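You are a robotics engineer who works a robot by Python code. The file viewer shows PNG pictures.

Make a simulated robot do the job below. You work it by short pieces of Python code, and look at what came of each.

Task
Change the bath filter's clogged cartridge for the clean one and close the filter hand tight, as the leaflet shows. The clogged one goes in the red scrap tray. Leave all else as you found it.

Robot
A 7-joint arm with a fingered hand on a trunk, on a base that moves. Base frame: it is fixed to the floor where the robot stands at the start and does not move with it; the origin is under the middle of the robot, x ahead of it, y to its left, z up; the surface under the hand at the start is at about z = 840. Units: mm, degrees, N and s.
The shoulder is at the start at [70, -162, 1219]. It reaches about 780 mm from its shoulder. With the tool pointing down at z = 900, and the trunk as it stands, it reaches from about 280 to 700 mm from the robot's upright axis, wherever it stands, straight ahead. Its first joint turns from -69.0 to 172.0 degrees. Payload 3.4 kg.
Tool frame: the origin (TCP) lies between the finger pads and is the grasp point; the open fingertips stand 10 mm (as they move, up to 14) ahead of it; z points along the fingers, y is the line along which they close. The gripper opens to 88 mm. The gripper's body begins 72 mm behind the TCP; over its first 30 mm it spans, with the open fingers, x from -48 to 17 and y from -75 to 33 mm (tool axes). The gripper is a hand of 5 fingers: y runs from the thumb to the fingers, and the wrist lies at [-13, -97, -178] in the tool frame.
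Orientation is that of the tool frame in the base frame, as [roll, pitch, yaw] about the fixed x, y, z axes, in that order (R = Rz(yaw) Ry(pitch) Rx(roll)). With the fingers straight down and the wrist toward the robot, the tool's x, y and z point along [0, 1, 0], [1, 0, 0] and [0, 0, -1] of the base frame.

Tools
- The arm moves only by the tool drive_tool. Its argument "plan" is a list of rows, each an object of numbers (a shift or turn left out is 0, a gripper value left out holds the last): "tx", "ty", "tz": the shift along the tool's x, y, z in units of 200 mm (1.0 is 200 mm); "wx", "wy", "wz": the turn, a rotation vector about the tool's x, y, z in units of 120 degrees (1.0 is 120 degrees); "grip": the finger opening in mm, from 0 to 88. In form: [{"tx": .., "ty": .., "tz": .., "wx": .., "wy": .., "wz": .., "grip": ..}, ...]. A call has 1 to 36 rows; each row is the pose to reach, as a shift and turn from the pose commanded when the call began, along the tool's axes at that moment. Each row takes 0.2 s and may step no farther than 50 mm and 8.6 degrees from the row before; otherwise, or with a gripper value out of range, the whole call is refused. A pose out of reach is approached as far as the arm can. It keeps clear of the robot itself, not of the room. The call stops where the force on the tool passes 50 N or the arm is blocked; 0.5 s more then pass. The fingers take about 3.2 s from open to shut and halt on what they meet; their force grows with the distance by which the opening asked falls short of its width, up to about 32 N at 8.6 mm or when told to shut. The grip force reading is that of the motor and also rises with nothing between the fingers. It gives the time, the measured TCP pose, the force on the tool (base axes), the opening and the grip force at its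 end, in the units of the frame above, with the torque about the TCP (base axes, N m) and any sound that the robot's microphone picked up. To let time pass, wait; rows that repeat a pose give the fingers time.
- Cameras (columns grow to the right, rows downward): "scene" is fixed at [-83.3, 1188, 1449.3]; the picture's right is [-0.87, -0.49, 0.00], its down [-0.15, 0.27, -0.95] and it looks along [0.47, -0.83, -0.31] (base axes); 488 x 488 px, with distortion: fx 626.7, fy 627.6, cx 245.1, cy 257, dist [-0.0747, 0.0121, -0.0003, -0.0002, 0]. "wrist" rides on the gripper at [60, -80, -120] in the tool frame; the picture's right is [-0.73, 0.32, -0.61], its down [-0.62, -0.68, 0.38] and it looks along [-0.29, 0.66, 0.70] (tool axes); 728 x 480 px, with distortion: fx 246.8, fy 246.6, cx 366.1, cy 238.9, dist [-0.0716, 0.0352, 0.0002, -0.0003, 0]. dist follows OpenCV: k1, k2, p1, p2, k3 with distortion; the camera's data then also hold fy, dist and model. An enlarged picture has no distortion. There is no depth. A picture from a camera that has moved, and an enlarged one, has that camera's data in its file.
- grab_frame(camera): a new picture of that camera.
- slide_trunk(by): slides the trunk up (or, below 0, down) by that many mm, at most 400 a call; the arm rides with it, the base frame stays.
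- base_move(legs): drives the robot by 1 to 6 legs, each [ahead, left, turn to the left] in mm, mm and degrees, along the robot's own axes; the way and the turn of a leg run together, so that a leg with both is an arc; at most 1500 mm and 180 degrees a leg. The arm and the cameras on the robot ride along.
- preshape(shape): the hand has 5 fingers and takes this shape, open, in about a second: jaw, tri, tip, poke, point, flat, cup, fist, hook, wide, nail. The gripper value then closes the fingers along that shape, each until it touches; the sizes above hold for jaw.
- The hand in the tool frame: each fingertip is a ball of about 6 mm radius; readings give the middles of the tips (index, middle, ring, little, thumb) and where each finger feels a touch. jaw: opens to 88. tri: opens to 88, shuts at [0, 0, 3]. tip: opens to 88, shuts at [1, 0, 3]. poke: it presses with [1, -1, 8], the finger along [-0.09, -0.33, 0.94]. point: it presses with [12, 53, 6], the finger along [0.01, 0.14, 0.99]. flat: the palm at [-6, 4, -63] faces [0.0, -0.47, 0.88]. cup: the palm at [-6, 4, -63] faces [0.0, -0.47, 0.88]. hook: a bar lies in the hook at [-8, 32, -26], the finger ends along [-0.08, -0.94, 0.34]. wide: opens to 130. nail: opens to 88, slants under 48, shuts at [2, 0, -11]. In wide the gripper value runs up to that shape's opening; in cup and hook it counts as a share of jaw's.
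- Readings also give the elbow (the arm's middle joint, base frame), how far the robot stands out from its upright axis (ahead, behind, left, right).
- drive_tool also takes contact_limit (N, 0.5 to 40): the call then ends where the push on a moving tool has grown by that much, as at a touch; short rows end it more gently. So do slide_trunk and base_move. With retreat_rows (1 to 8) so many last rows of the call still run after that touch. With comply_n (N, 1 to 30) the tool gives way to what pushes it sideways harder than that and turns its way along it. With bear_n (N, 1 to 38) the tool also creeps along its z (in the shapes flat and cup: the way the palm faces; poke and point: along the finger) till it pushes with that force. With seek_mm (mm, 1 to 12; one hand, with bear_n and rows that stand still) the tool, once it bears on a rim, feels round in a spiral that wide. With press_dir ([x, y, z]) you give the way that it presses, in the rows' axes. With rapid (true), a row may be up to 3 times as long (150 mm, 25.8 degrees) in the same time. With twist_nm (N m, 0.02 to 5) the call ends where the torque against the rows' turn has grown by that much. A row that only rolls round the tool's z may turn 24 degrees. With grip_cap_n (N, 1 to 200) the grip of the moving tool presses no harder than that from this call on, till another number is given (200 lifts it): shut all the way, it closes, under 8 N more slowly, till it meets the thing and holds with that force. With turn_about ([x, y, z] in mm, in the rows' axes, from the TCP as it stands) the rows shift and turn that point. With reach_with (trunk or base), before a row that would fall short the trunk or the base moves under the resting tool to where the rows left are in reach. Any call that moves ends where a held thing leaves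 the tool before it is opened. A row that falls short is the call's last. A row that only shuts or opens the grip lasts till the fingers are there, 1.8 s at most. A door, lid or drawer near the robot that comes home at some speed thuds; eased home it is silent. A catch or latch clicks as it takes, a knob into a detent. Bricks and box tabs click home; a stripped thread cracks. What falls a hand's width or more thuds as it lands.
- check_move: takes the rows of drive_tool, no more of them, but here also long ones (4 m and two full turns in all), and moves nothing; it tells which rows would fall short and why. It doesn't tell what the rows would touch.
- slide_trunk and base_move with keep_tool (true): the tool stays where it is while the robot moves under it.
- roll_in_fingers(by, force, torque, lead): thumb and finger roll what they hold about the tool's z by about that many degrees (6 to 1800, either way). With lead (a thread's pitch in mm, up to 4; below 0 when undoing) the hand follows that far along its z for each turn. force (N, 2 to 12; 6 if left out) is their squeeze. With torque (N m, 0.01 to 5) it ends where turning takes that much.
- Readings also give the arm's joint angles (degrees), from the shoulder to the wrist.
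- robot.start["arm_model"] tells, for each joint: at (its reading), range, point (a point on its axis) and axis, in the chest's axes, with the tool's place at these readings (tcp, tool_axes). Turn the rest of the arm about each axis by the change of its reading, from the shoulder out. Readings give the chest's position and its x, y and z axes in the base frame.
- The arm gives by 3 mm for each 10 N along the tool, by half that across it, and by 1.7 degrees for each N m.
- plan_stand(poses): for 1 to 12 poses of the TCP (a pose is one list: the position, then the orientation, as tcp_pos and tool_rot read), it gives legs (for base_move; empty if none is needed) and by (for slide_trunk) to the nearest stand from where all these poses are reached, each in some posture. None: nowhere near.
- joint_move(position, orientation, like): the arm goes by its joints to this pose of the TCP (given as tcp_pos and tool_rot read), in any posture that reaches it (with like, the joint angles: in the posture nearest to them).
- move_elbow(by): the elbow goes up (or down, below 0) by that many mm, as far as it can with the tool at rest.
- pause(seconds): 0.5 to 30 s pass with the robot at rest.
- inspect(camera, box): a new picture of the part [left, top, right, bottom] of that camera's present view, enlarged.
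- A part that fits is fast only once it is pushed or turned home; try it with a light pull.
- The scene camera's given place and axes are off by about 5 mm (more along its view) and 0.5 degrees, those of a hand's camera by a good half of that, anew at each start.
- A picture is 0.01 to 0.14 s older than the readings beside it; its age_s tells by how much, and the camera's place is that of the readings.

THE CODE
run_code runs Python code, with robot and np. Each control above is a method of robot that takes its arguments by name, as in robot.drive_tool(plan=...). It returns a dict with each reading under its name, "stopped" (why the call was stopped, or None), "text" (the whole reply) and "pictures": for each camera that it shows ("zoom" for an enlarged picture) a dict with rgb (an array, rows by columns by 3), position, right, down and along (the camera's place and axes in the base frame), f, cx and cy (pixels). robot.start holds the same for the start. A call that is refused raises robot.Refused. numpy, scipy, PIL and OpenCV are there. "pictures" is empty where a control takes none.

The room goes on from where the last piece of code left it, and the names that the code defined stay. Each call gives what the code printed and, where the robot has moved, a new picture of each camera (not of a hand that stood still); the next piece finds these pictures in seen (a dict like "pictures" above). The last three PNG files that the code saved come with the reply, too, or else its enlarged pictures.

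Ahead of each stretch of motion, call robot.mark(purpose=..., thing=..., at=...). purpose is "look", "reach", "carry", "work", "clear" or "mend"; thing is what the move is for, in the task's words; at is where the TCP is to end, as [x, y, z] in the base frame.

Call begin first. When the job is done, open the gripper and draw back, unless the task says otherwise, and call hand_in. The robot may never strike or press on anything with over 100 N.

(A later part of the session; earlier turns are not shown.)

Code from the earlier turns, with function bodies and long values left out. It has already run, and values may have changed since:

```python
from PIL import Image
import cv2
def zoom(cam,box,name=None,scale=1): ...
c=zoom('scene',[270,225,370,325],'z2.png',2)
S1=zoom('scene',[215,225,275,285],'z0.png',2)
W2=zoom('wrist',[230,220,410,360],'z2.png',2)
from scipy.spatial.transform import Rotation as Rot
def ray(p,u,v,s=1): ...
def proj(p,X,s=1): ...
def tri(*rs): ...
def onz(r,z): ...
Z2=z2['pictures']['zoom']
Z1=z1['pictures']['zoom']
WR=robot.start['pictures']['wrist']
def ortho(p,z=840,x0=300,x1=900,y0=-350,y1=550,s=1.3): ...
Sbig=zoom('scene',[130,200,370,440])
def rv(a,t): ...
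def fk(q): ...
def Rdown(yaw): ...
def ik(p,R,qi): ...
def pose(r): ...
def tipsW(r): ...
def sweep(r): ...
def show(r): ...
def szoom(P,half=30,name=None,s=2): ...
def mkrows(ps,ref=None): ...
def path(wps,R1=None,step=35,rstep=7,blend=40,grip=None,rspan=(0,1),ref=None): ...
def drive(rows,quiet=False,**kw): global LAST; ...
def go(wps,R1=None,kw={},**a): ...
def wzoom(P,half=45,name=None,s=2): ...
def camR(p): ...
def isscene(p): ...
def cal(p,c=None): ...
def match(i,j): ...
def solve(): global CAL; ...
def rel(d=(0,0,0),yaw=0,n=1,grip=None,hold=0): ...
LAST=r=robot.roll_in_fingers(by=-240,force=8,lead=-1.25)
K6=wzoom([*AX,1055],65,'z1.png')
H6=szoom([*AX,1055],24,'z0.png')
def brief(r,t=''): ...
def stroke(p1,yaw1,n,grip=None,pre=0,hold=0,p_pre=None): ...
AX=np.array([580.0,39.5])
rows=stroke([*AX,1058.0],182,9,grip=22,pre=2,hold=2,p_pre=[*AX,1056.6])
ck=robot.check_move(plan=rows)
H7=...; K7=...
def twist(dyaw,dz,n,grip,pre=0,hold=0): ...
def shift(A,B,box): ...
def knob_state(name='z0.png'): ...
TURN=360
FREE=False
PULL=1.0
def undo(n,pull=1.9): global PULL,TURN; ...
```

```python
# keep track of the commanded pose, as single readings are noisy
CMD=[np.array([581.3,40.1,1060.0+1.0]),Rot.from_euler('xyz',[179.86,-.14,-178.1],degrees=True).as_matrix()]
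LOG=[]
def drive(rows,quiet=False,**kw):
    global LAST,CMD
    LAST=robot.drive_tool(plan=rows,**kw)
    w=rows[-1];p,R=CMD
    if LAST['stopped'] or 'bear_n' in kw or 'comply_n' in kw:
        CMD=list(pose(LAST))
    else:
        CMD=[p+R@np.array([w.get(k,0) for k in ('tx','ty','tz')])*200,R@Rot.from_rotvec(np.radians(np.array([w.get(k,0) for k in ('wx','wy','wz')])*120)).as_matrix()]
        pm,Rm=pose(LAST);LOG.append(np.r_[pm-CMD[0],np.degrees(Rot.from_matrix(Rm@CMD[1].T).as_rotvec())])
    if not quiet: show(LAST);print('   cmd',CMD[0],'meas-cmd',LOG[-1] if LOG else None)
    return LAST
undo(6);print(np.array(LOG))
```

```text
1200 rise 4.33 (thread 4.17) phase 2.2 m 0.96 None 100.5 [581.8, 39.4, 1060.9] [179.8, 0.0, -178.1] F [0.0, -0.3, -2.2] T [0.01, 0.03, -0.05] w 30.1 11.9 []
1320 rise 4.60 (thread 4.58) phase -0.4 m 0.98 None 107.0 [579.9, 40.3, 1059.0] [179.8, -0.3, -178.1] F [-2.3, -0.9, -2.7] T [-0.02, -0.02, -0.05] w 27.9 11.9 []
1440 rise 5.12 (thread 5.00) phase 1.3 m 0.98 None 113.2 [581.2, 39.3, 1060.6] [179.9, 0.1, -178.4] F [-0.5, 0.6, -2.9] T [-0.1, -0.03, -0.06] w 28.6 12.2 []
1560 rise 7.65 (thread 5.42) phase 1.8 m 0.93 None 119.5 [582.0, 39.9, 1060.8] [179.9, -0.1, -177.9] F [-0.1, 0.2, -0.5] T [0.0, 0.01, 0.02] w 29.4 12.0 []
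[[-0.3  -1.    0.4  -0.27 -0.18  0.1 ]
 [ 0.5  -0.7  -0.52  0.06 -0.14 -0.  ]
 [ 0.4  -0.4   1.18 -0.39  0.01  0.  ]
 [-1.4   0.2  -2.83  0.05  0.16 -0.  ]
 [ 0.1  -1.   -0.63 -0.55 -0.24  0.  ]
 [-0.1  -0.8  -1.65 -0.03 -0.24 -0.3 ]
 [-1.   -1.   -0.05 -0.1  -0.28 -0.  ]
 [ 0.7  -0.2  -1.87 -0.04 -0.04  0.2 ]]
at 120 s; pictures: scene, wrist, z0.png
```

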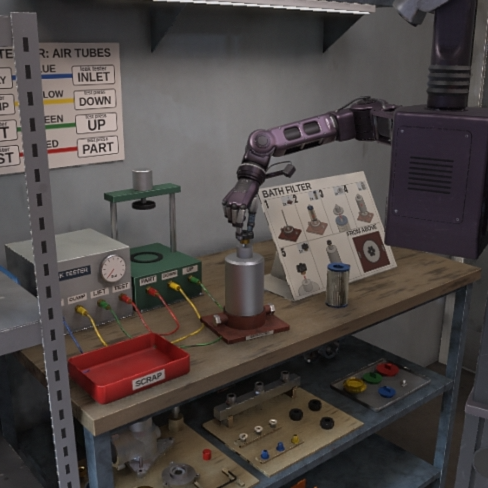

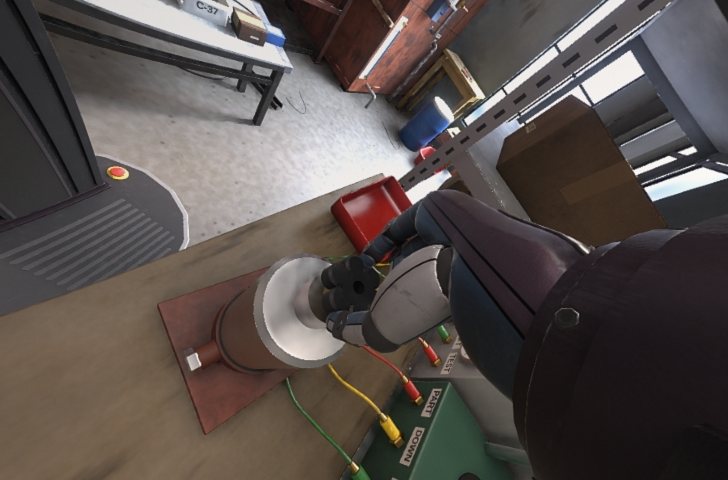

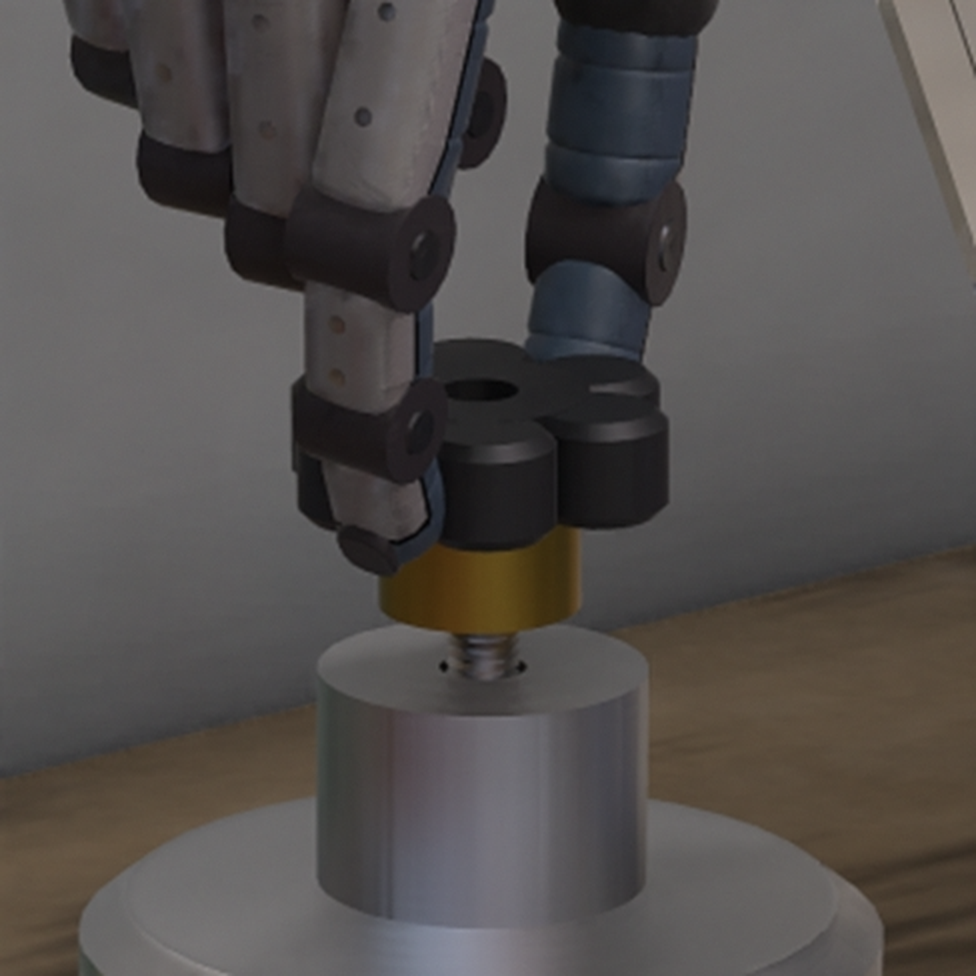

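```python
KNOB_OFF=[CMD[0].copy(),CMD[1].copy()];print(KNOB_OFF[0])
K8=wzoom([*AX,1062],65,'z1.png')
print('knob in hand',tri(ray(cal(K8),741,483,2),ray(cal(H7),480,390,2)))
# table height from foot of base corner and cartridge
for nm,p_,uv,xy in [('FL foot',Z2,(141,467),(561.64,141.12)),('FR foot',Z2,(374,411),(480.23,4.61))]:
    print(nm,tri(ray(cal(p_),*uv),(np.array([*xy,0.]),np.array([0,0,1.]))))
for nm,uv in [('neck top',(484,342)),('shoulder',(484,508)),('knob top',(484,168))]:
    print(nm,tri(ray(cal(S1),*uv,2),(np.array([579.9,39.4,0.]),np.array([0,0,1.]))))
print('leaflet corner',onz(ray(cal(c),234,750,2),839),onz(ray(cal(Z1),447,324),839))
print('edge',[onz(ray(cal(WR),*q),839) for q in [(75,104),(230,300),(350,478)]],onz(ray(cal(W2),345,955,2),839),onz(ray(cal(W2),0,488,2),839))
print('cart foot',onz(ray(cal(c),540,765,2),839),onz(ray(cal(c),755,775,2),839))
Image.fromarray(ortho(cal(Sbig),839,350,750,-300,320,2)).save('o0.png')
```

```text
[ 581.3    40.1  1062.67]
knob in hand (array([ 580.2 ,   39.87, 1066.23]), [0.04, 0.04])
FL foot (array([561.68, 141.14, 841.53]), [0.04, 0.04])
FR foot (array([480.03,   4.52, 841.94]), [0.22, 0.22])
neck top (array([ 579.86,   39.37, 1034.41]), [0.05, 0.05])
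shoulder (array([ 579.78,   39.33, 1010.64]), [0.14, 0.14])
knob top (array([ 579.94,   39.42, 1059.05]), [0.04, 0.04])
leaflet corner [ 546.33 -154.8   839.  ] [ 403.98 -561.97  839.  ]
edge [array([610.22, 498.56, 839.  ]), array([488.45, 135.18, 839.  ]), array([ 347.21, -202.23,  839.  ])] [437.11  34.08 839.  ] [484.97 164.79 839.  ]
cart foot [ 473.77 -186.98  839.  ] [ 423.36 -209.74  839.  ]
at 120 s; pictures: z1.png, o0.png
```

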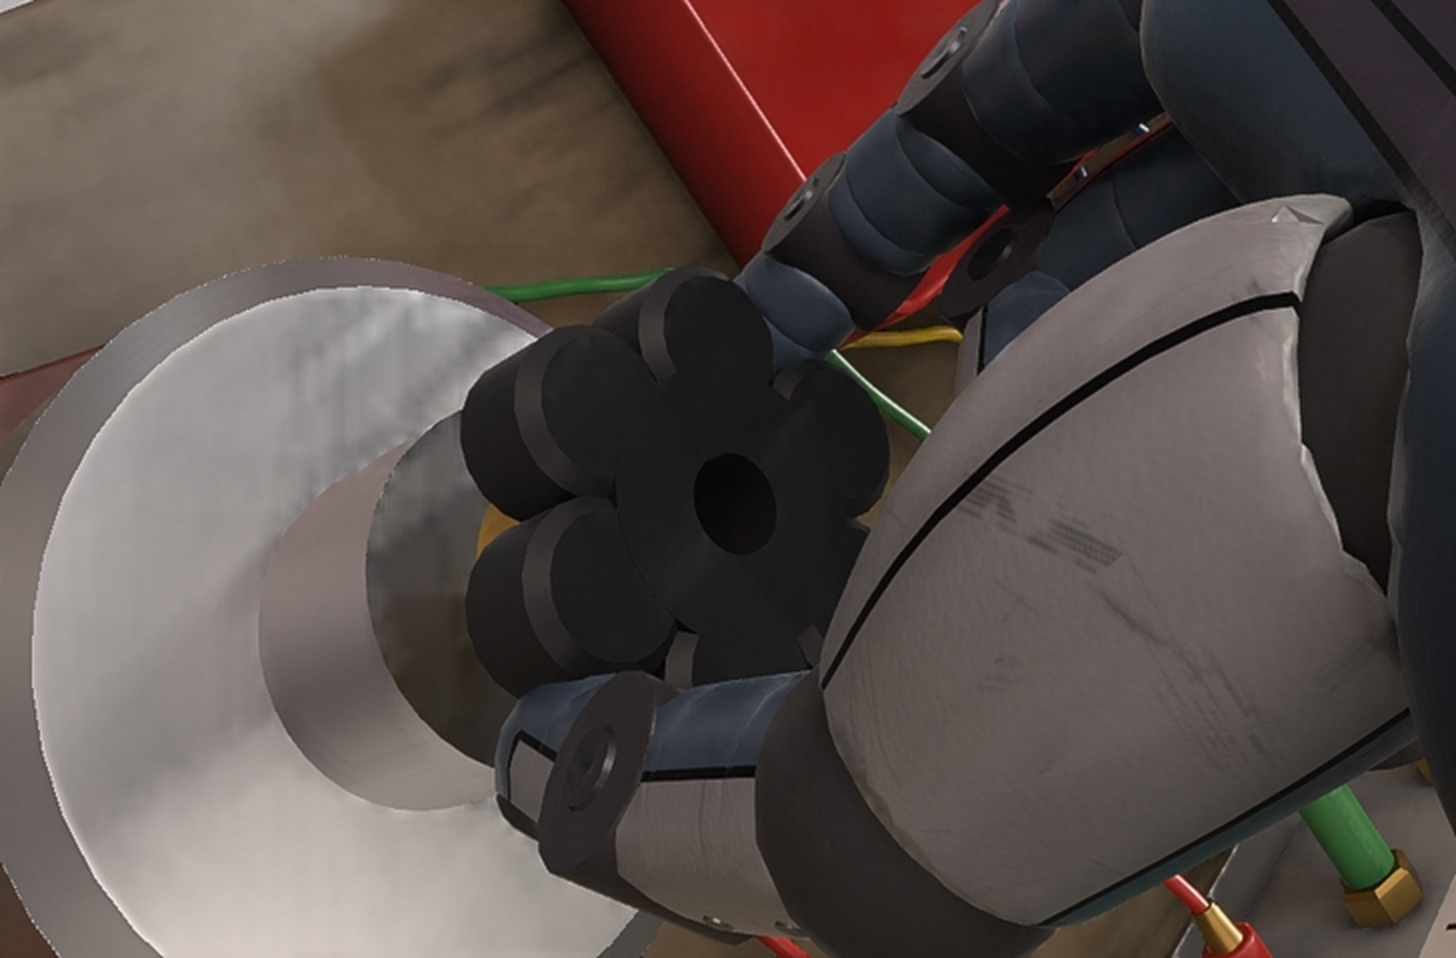

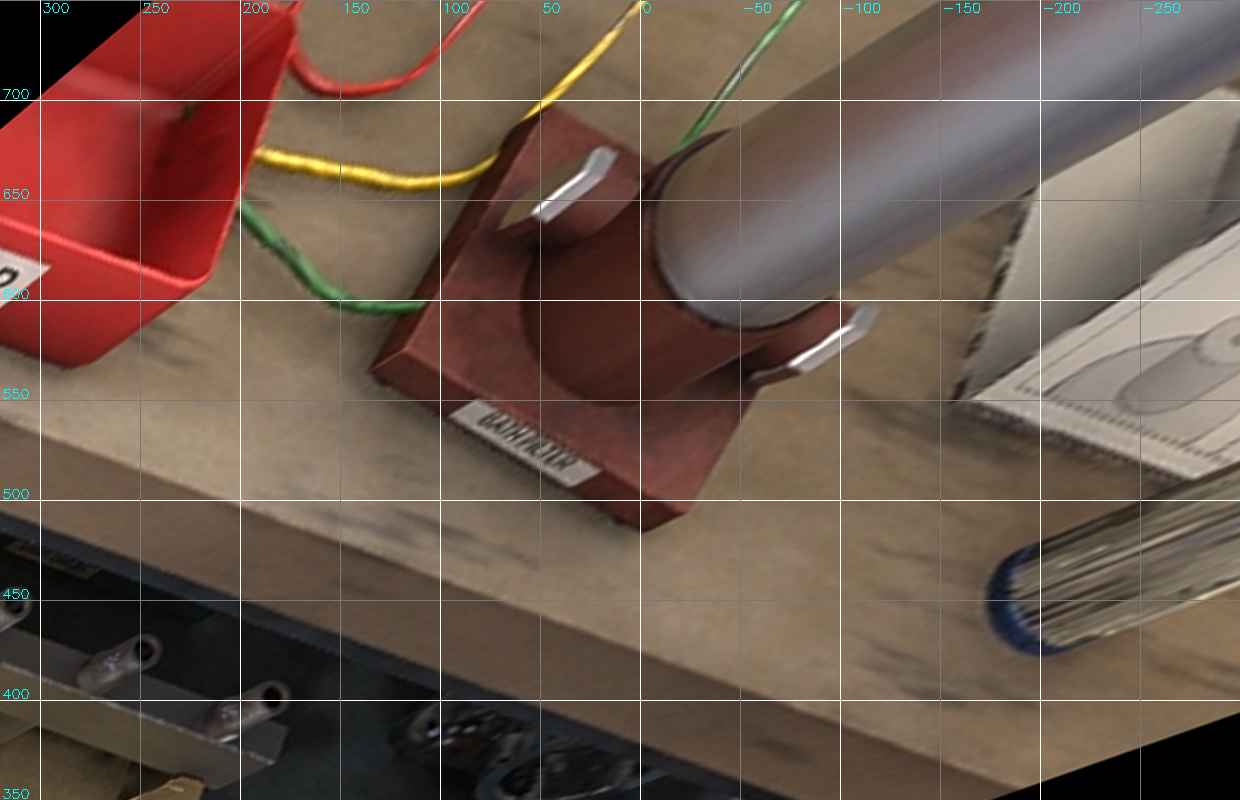

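```python
AX=np.array([579.9,39.4])
CMD[0]=CMD[0]+[0,-.6,-.3]
CMD[1]=Rot.from_rotvec(np.radians([-.15,-.1,0])).as_matrix()@CMD[1]
def go(wps,R1=None,kw={},hold=0,check=True,**a):
    rows=mkrows(path(wps,R1,ref=CMD,**a),CMD);rows+= [rows[-1]]*hold
    if check:
        t=robot.check_move(plan=rows)['text']
        if not t.startswith('every'): raise Exception(t)
    return drive(rows,**kw)
KN=np.array([543,-100.])
robot.mark(purpose='carry',thing='filter knob',at=[*KN,860])
r=go([CMD[0]+[0,0,12]],kw=dict(contact_limit=6),step=6)
if not r['stopped']:
    r=go([CMD[0]+[0,0,25],[KN[0]-8,KN[1]+5,1085],[*KN,960],[*KN,872]],Rdown(122),rspan=(0,.55),step=35,rstep=8,blend=[12,55,30])
    szoom([*KN,860],30,'z0.png');RT=szoom([*AX,1040],16,'z1.png')
```

```text
{'stopped': None, 'time_s': 120.7, 'tcp_pos': [580.4, 39.8, 1073.6], 'tool_rot': [179.9, -0.1, -177.9], 'force': [-0.5, 0.0, 0.4], 'ft_torque': [-0.01, 0.05, 0.01], 'width': 29.3, 'finger_force': 12.0}
   fingertips: [[1.6, 20.5, 3.3], [-7.1, -2.2, -48.5], [-21.0, -3.8, -55.3], [-30.8, -4.8, -60.3], [0.0, -21.7, 2.0]] | touch: [[0.4, 18.7, 3.4], -, -, -, [1.5, -19.0, 2.0]] | joint angles: [95.0, 47.4, -105.0, 94.3, 124.3, -55.3, -58.9] | joints allow a turn about the tool's z of: [30.0, -60.0]
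   cmd [ 581.3    39.5  1074.37] meas-cmd [-0.9   0.3  -0.77  0.11  0.06  0.2 ]
{'stopped': None, 'time_s': 124.4, 'tcp_pos': [542.7, -99.9, 871.9], 'tool_rot': [180.0, 0.1, 122.1], 'force': [0.2, -0.3, 0.1], 'ft_torque': [-0.04, 0.01, 0.06], 'width': 29.2, 'finger_force': 12.0}
   fingertips: [[1.6, 20.5, 3.3], [-7.1, -2.2, -48.5], [-21.0, -3.8, -55.3], [-30.8, -4.8, -60.3], [0.7, -23.1, 1.8]] | touch: [[0.8, 17.2, 2.7], -, -, -, [3.0, -19.2, 1.0]] | joint angles: [70.2, 64.5, -115.4, 100.5, 39.3, -16.0, 40.0] | joints allow a turn about the tool's z of: [70.0, -10.0]
   cmd [ 543. -100.  872.] meas-cmd [-0.3   0.1  -0.1  -0.08 -0.05  0.1 ]
at 124 s; pictures: scene, wrist, z0.png, z1.png
```

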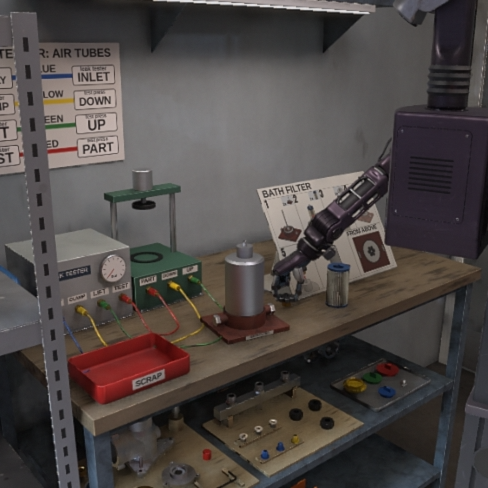

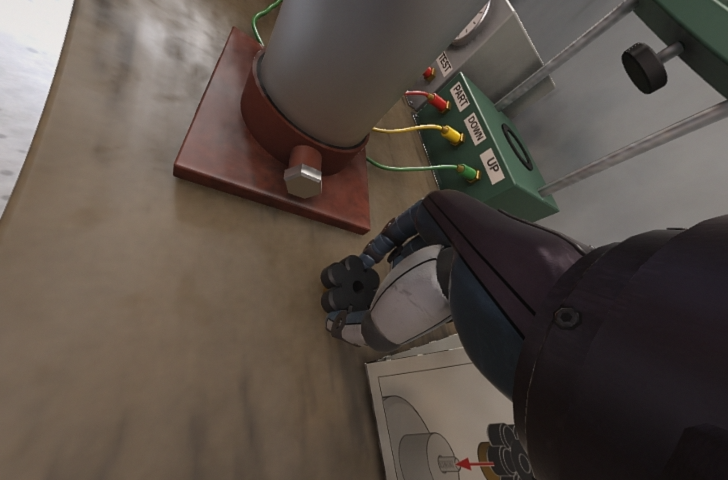

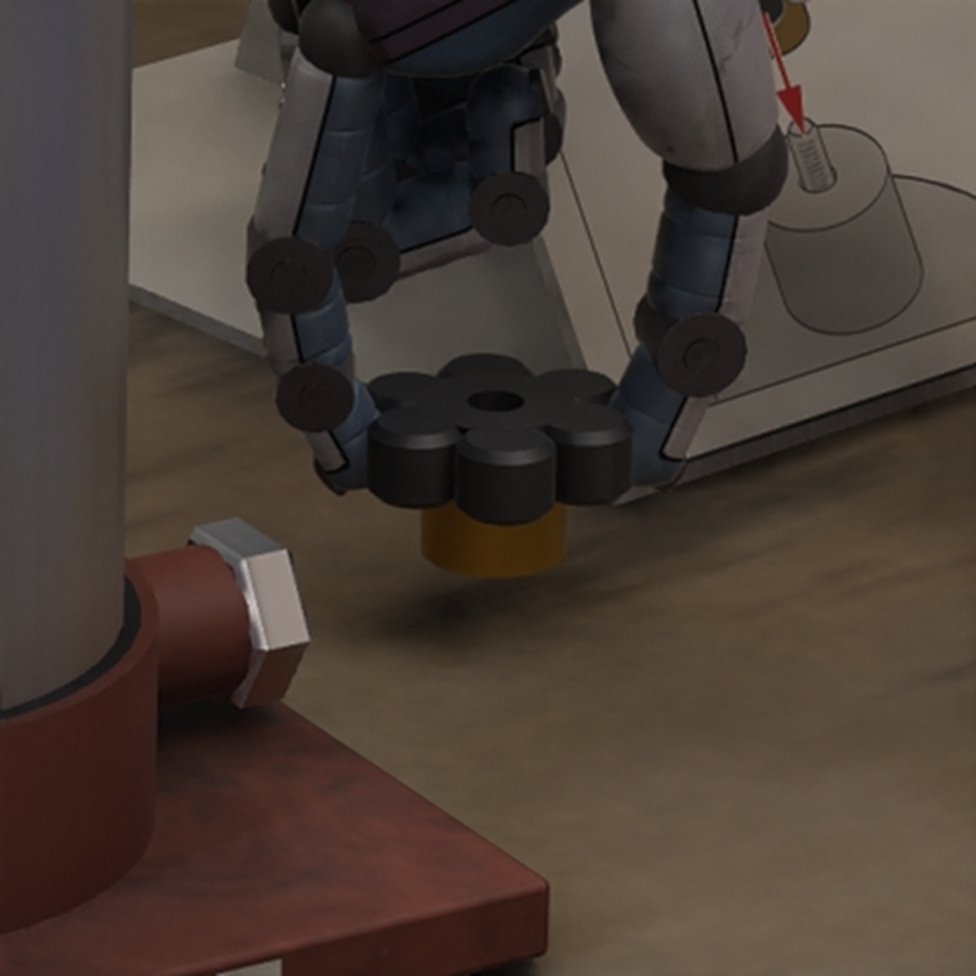

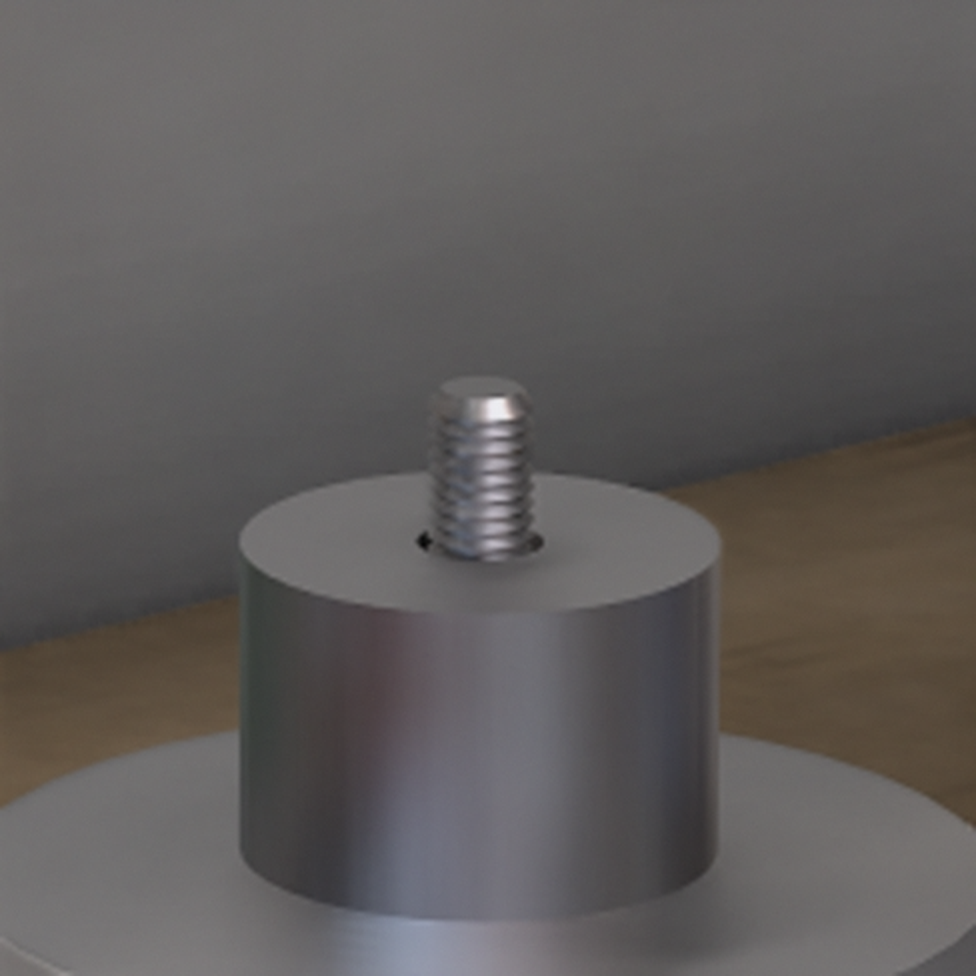

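```python
def down(d,step=2,lim=2.5,**kw):
    n=int(np.ceil(d/step));return drive([dict(tz=d*(i+1)/n/200) for i in range(n)],contact_limit=lim,**kw)
print('rod top',tri(ray(cal(RT),482,387,2),(np.array([*AX,0.]),np.array([0,0,1.]))))
r=down(16)
KNOB_DOWN=pose(r)
if r['stopped']:
    robot.mark(purpose='clear',thing='filter knob',at=[*KN,960])
    r=drive([dict(grip=52)])
    KT=szoom([*KN,860],24,'z0.png');KTW=wzoom([*KN,860],65,'z1.png')
```

```text
rod top (array([ 579.85,   39.37, 1046.96]), [0.06, 0.06])
{'stopped': "stopped in row 8: the force on the tool changed by as much as was asked; the commanded pose now lies on the row's line, as far along as the tool got", 'time_s': 126.7, 'tcp_pos': [542.9, -100.5, 859.1], 'tool_rot': [180.0, 0.0, 122.1], 'force': [0.8, 0.0, 0.1], 'ft_torque': [0.01, -0.01, -0.02], 'width': 29.2, 'finger_force': 11.7}
   fingertips: [[-0.3, 19.9, 2.7], [-7.1, -2.2, -48.5], [-21.0, -3.8, -55.3], [-30.8, -4.8, -60.3], [0.7, -23.1, 1.8]] | touch: [[0.9, 17.9, 3.0], -, -, -, [2.5, -19.2, 2.0]] | joint angles: [67.3, 63.4, -113.7, 98.2, 37.6, -14.9, 40.8] | joints allow a turn about the tool's z of: [70.0, -10.0] | stopped in row 8: the force on the tool changed by as much as was asked; the commanded pose now lies on the row's line, as far along as the tool got
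   cmd [ 542.9 -100.5  859.1] meas-cmd [-0.3   0.1  -0.1  -0.08 -0.05  0.1 ]
{'stopped': None, 'time_s': 128.2, 'tcp_pos': [542.9, -100.4, 859.0], 'tool_rot': [180.0, -0.1, 122.2], 'force': [0.5, 1.3, 0.4], 'ft_torque': [0.03, -0.01, -0.02], 'width': 53.8, 'finger_force': 0.1}
   mean force: [-0.02, 0.03, 0.03] | fingertips: [[1.0, 31.7, 4.1], [-7.1, -2.7, -40.3], [-21.6, -4.8, -47.5], [-29.8, -5.6, -53.9], [0.3, -33.5, 2.6]] | joint angles: [67.3, 63.4, -113.8, 98.2, 37.6, -14.9, 40.8] | joints allow a turn about the tool's z of: [70.0, -10.0]
   cmd [ 542.9 -100.5  859.1] meas-cmd [ 0.    0.1  -0.1   0.08  0.05  0.1 ]
at 128 s; pictures: scene, wrist, z0.png, z1.png
```

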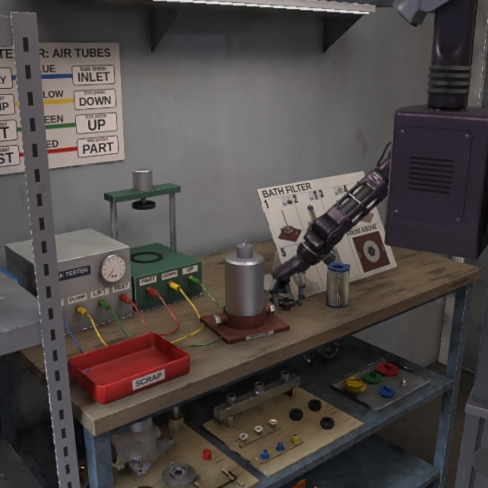

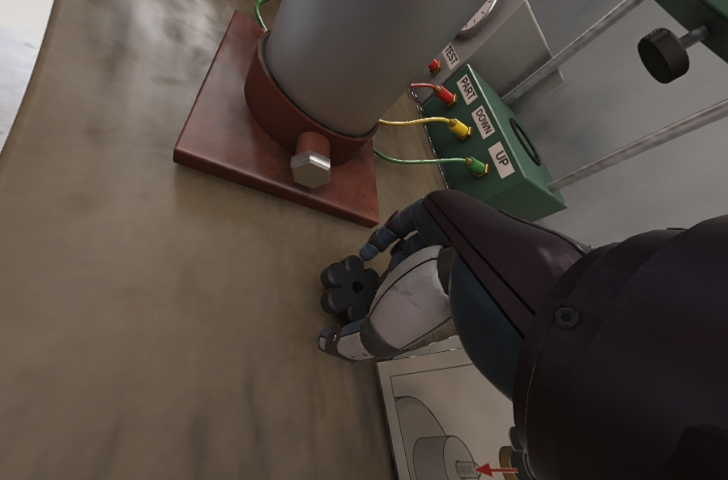

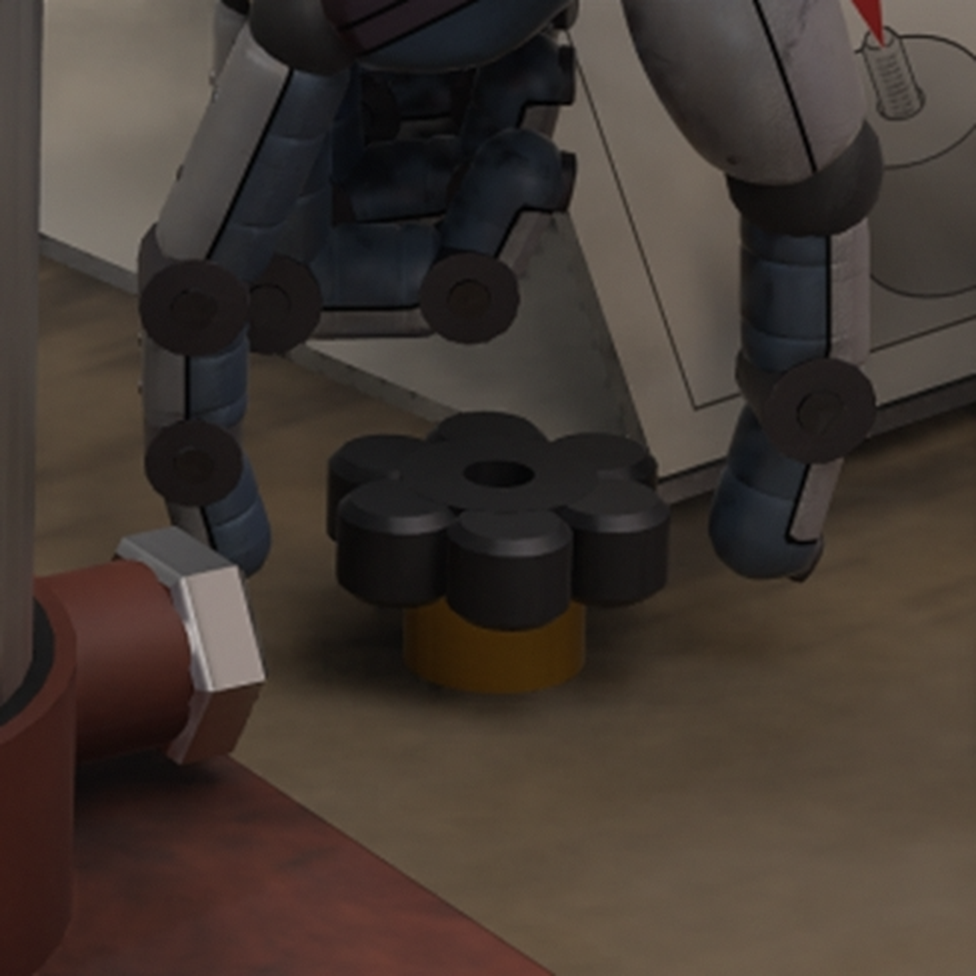

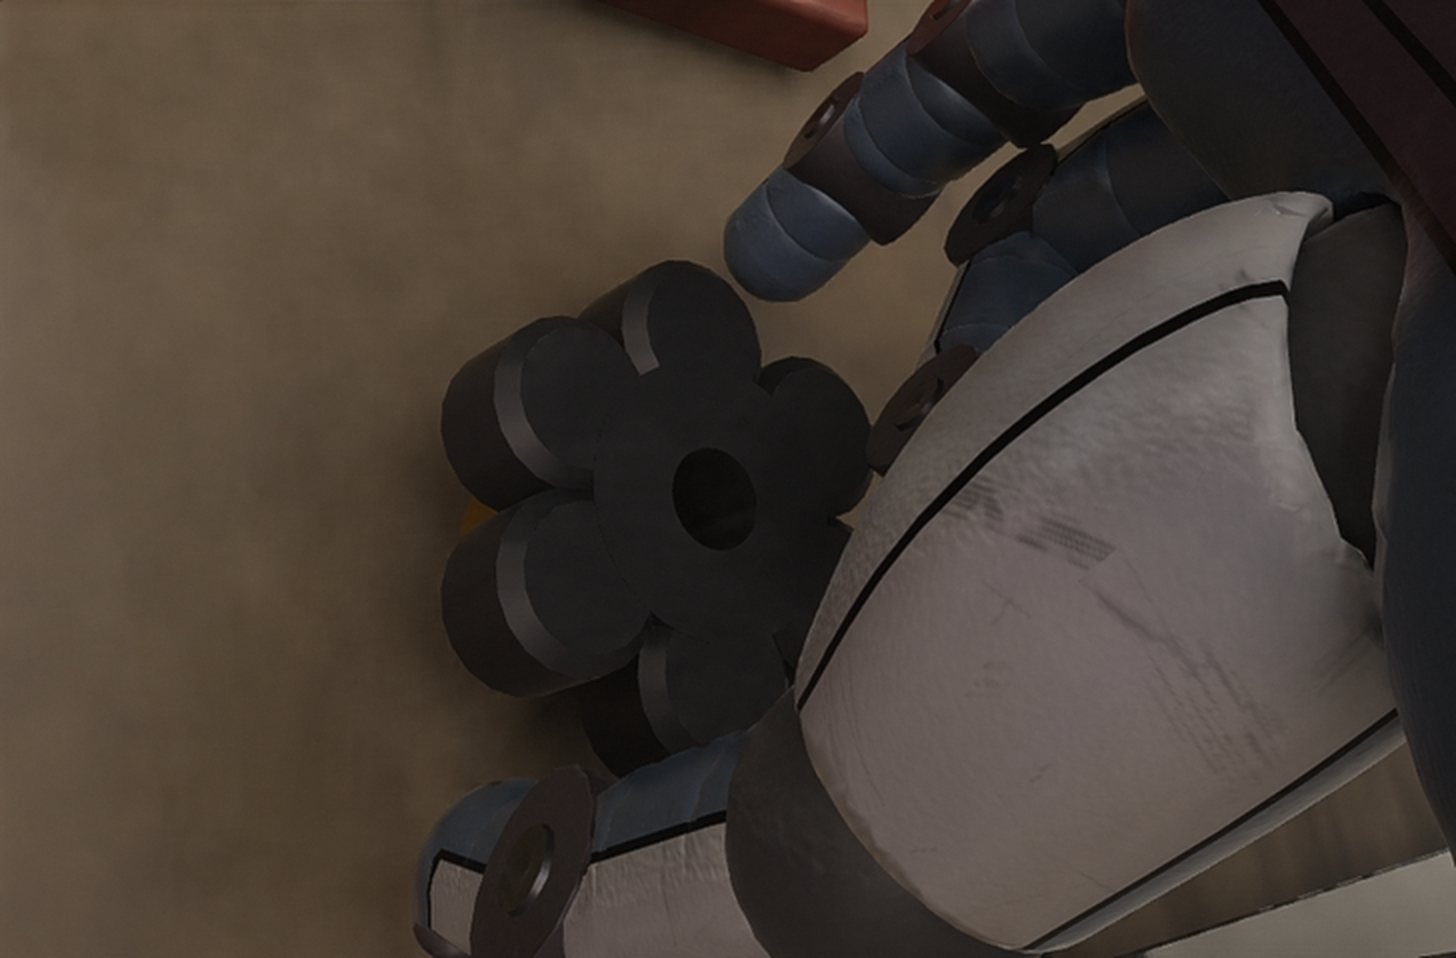

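```python
KNOB_T,e=tri(ray(cal(KT),498,473,2),ray(cal(KTW),714,499,2));print(KNOB_T,e)
robot.mark(purpose='reach',thing='filter bowl',at=[*AX,1024])
r=go([[*KN,940],[KN[0]-5,KN[1]+5,1085],[*AX,1085],[*AX,1070]],Rdown(135),rspan=(.45,.95),blend=[20,55,15],step=40)
LAST=r=robot.preshape(shape='tri');show(r)
B1=wzoom([*AX,1040],65,'z1.png');B1s=szoom([*AX,1055],30,'z0.png')
print(robot.check_move(plan=mkrows(path([[*AX,1024],[*AX,1215],[467,-85,1215],[467,-85,985]],ref=CMD),CMD))['text'])
```

```text
[540.66 -99.65 864.23] [0.32, 0.32]
{'stopped': None, 'time_s': 131.0, 'tcp_pos': [579.4, 39.7, 1071.1], 'tool_rot': [-180.0, 0.1, 135.2], 'force': [0.6, -0.2, -0.6], 'ft_torque': [0.0, -0.01, -0.02], 'width': 54.0, 'finger_force': 0.0}
   fingertips: [[1.0, 31.7, 4.1], [-7.1, -2.7, -40.3], [-20.4, -5.0, -46.6], [-30.8, -5.9, -52.0], [0.3, -33.5, 2.6]] | joint angles: [102.7, 52.6, -114.9, 115.9, 74.5, -38.8, 25.8] | joints allow a turn about the tool's z of: [150.0, -100.0]
   cmd [ 579.9   39.4 1070. ] meas-cmd [-0.5   0.3   1.1  -0.07 -0.07  0.2 ]
{'stopped': None, 'time_s': 131.9, 'tcp_pos': [579.6, 39.8, 1071.3], 'tool_rot': [-180.0, 0.2, 135.2], 'force': [-0.2, -0.8, 0.1], 'ft_torque': [-0.02, 0.01, 0.01], 'width': 79.2, 'finger_force': 0.1}
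   fingertips: [[6.9, 49.0, 3.0], [-7.1, 45.1, 3.4], [-20.4, -5.0, -46.6], [-30.8, -5.9, -52.0], [-0.1, -49.7, 1.1]] | joint angles: [102.8, 52.6, -114.9, 115.9, 74.5, -38.8, 25.7]
every row is in reach
fingertips at the last pose, as now bent (base frame): [[496.0, -44.0, 983.0], [508.0, -54.0, 982.0], [478.0, -104.0, 1033.0], [485.0, -111.0, 1038.0], [432.0, -120.0, 985.0]]
at 133 s; pictures: scene, wrist, z1.png, z0.png
```

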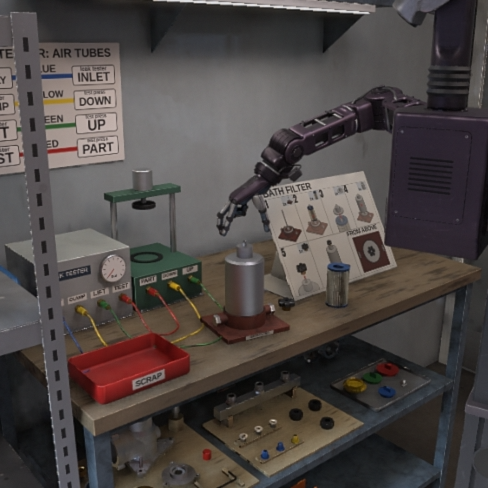

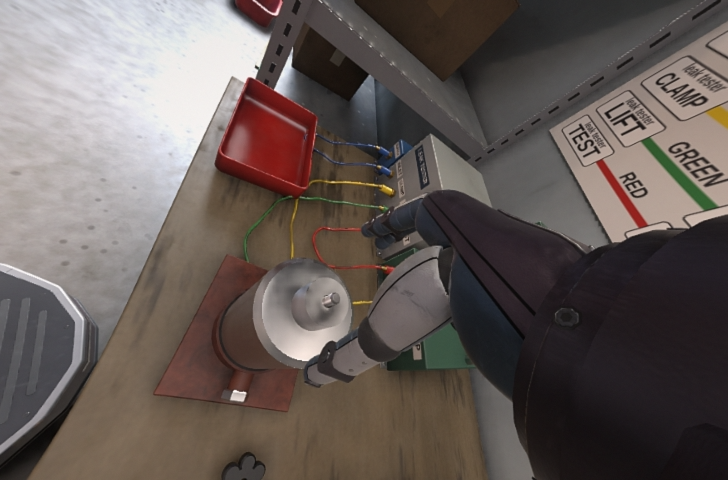

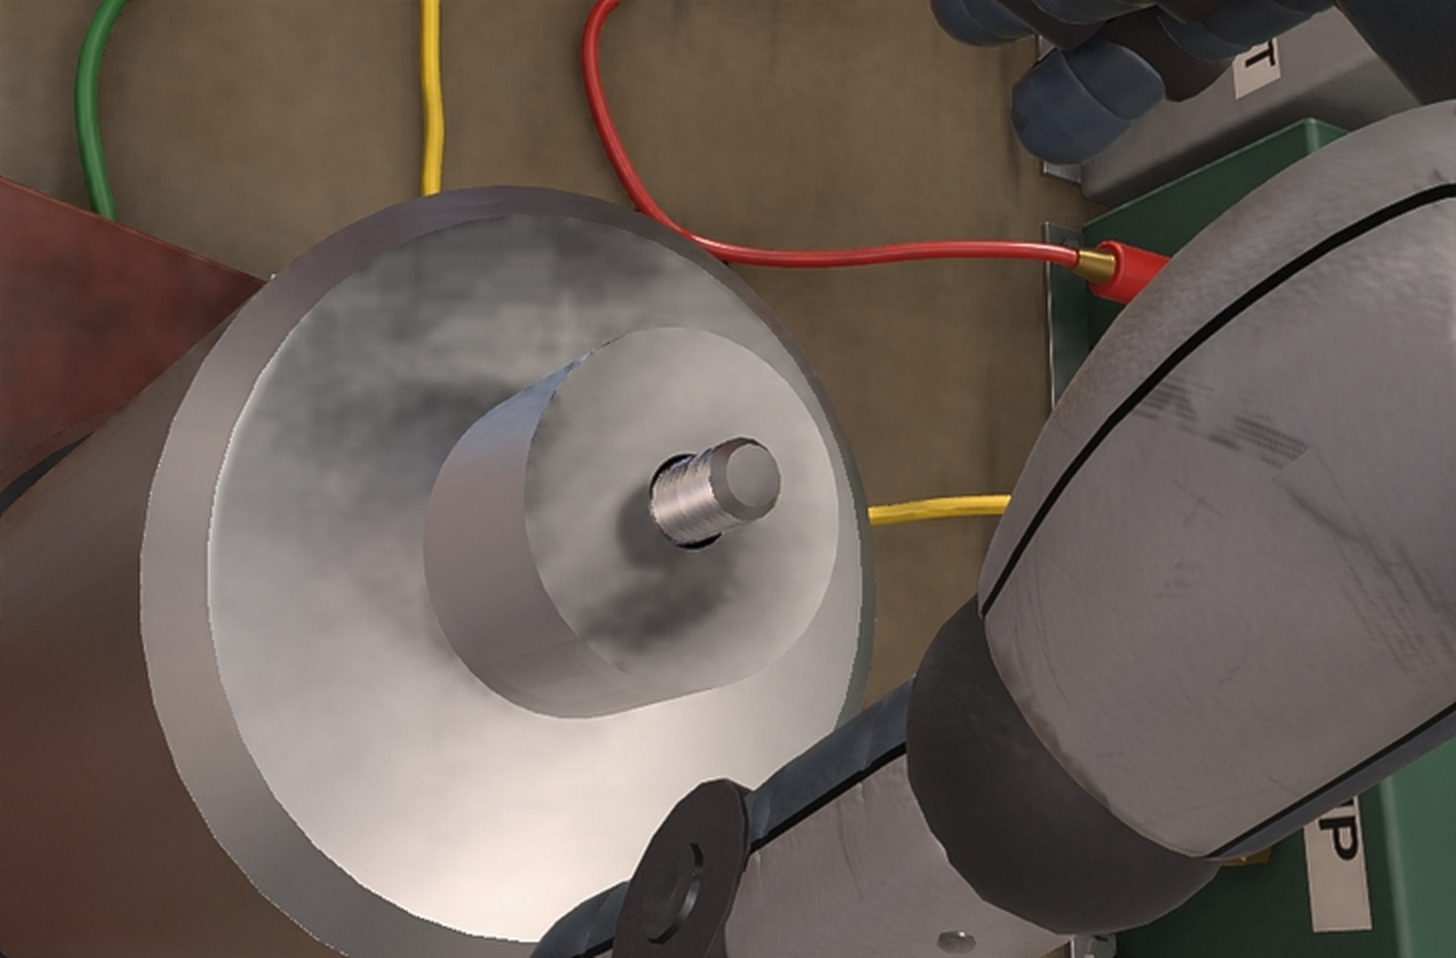

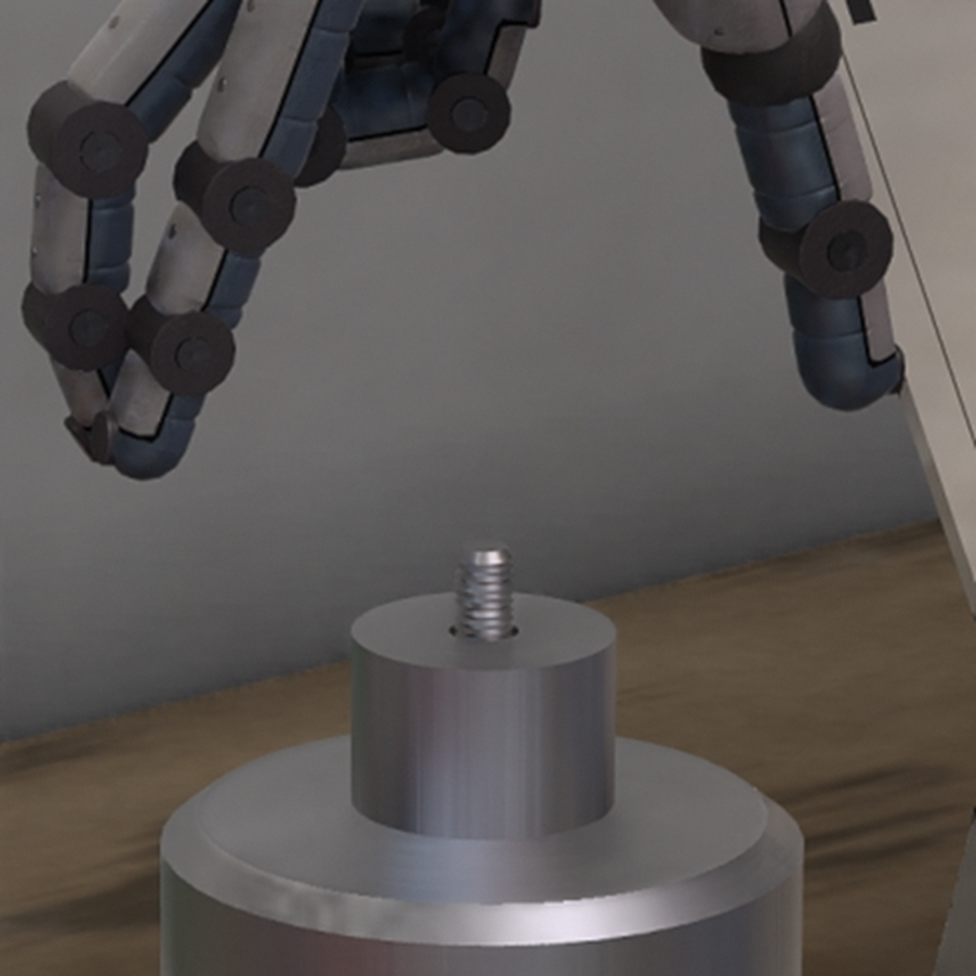

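```python
print(tri(ray(cal(B1),753,476,2),ray(cal(B1s),485,547,2)))
BOWL0=szoom([*AX,945],55,None)
r=go([[*AX,1024]],grip=50,step=16)
r=drive([dict(grip=0)]*3,grip_cap_n=28)
B2=wzoom([*AX,1030],65,'z1.png');B2s=szoom([*AX,1030],30,'z0.png')
```

```text
(array([ 579.91,   38.49, 1046.3 ]), [0.37, 0.37])
{'stopped': None, 'time_s': 136.3, 'tcp_pos': [580.3, 40.8, 1024.5], 'tool_rot': [-180.0, 0.2, 135.2], 'force': [-0.2, -0.7, 0.6], 'ft_torque': [0.03, 0.0, -0.02], 'width': 49.2, 'finger_force': 0.1}
   fingertips: [[6.3, 29.9, 3.5], [-6.2, 31.0, 3.0], [-20.4, -5.0, -46.6], [-30.8, -5.9, -52.0], [0.0, -31.2, 2.8]] | joint angles: [95.6, 51.6, -115.5, 113.7, 66.1, -35.0, 29.0] | joints allow a turn about the tool's z of: [160.0, -10.0]
   cmd [ 579.9   39.4 1024. ] meas-cmd [ 0.4   1.4   0.5  -0.14 -0.14  0.2 ]
{'stopped': None, 'time_s': 138.3, 'tcp_pos': [580.1, 40.7, 1024.3], 'tool_rot': [-179.9, 0.2, 135.2], 'force': [-0.4, 0.7, 0.3], 'ft_torque': [-0.02, 0.0, -0.01], 'width': 24.1, 'finger_force': 27.7}
   mean force: [0.07, 0.13, 0.11] | fingertips: [[5.9, 18.7, 2.6], [-8.0, 20.5, 3.2], [-20.9, -5.7, -52.5], [-31.5, -5.8, -57.2], [0.3, -21.4, 3.2]] | touch: [[5.6, 17.7, 2.7], [-7.3, 16.3, 3.7], -, -, [0.1, -17.0, 2.8]] | joint angles: [95.5, 51.6, -115.5, 113.7, 66.1, -35.0, 29.0] | joints allow a turn about the tool's z of: [160.0, -10.0]
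   cmd [ 579.9   39.4 1024. ] meas-cmd [ 0.2   1.3   0.3  -0.21 -0.07  0.2 ]
at 138 s; pictures: scene, wrist, z1.png, z0.png
```

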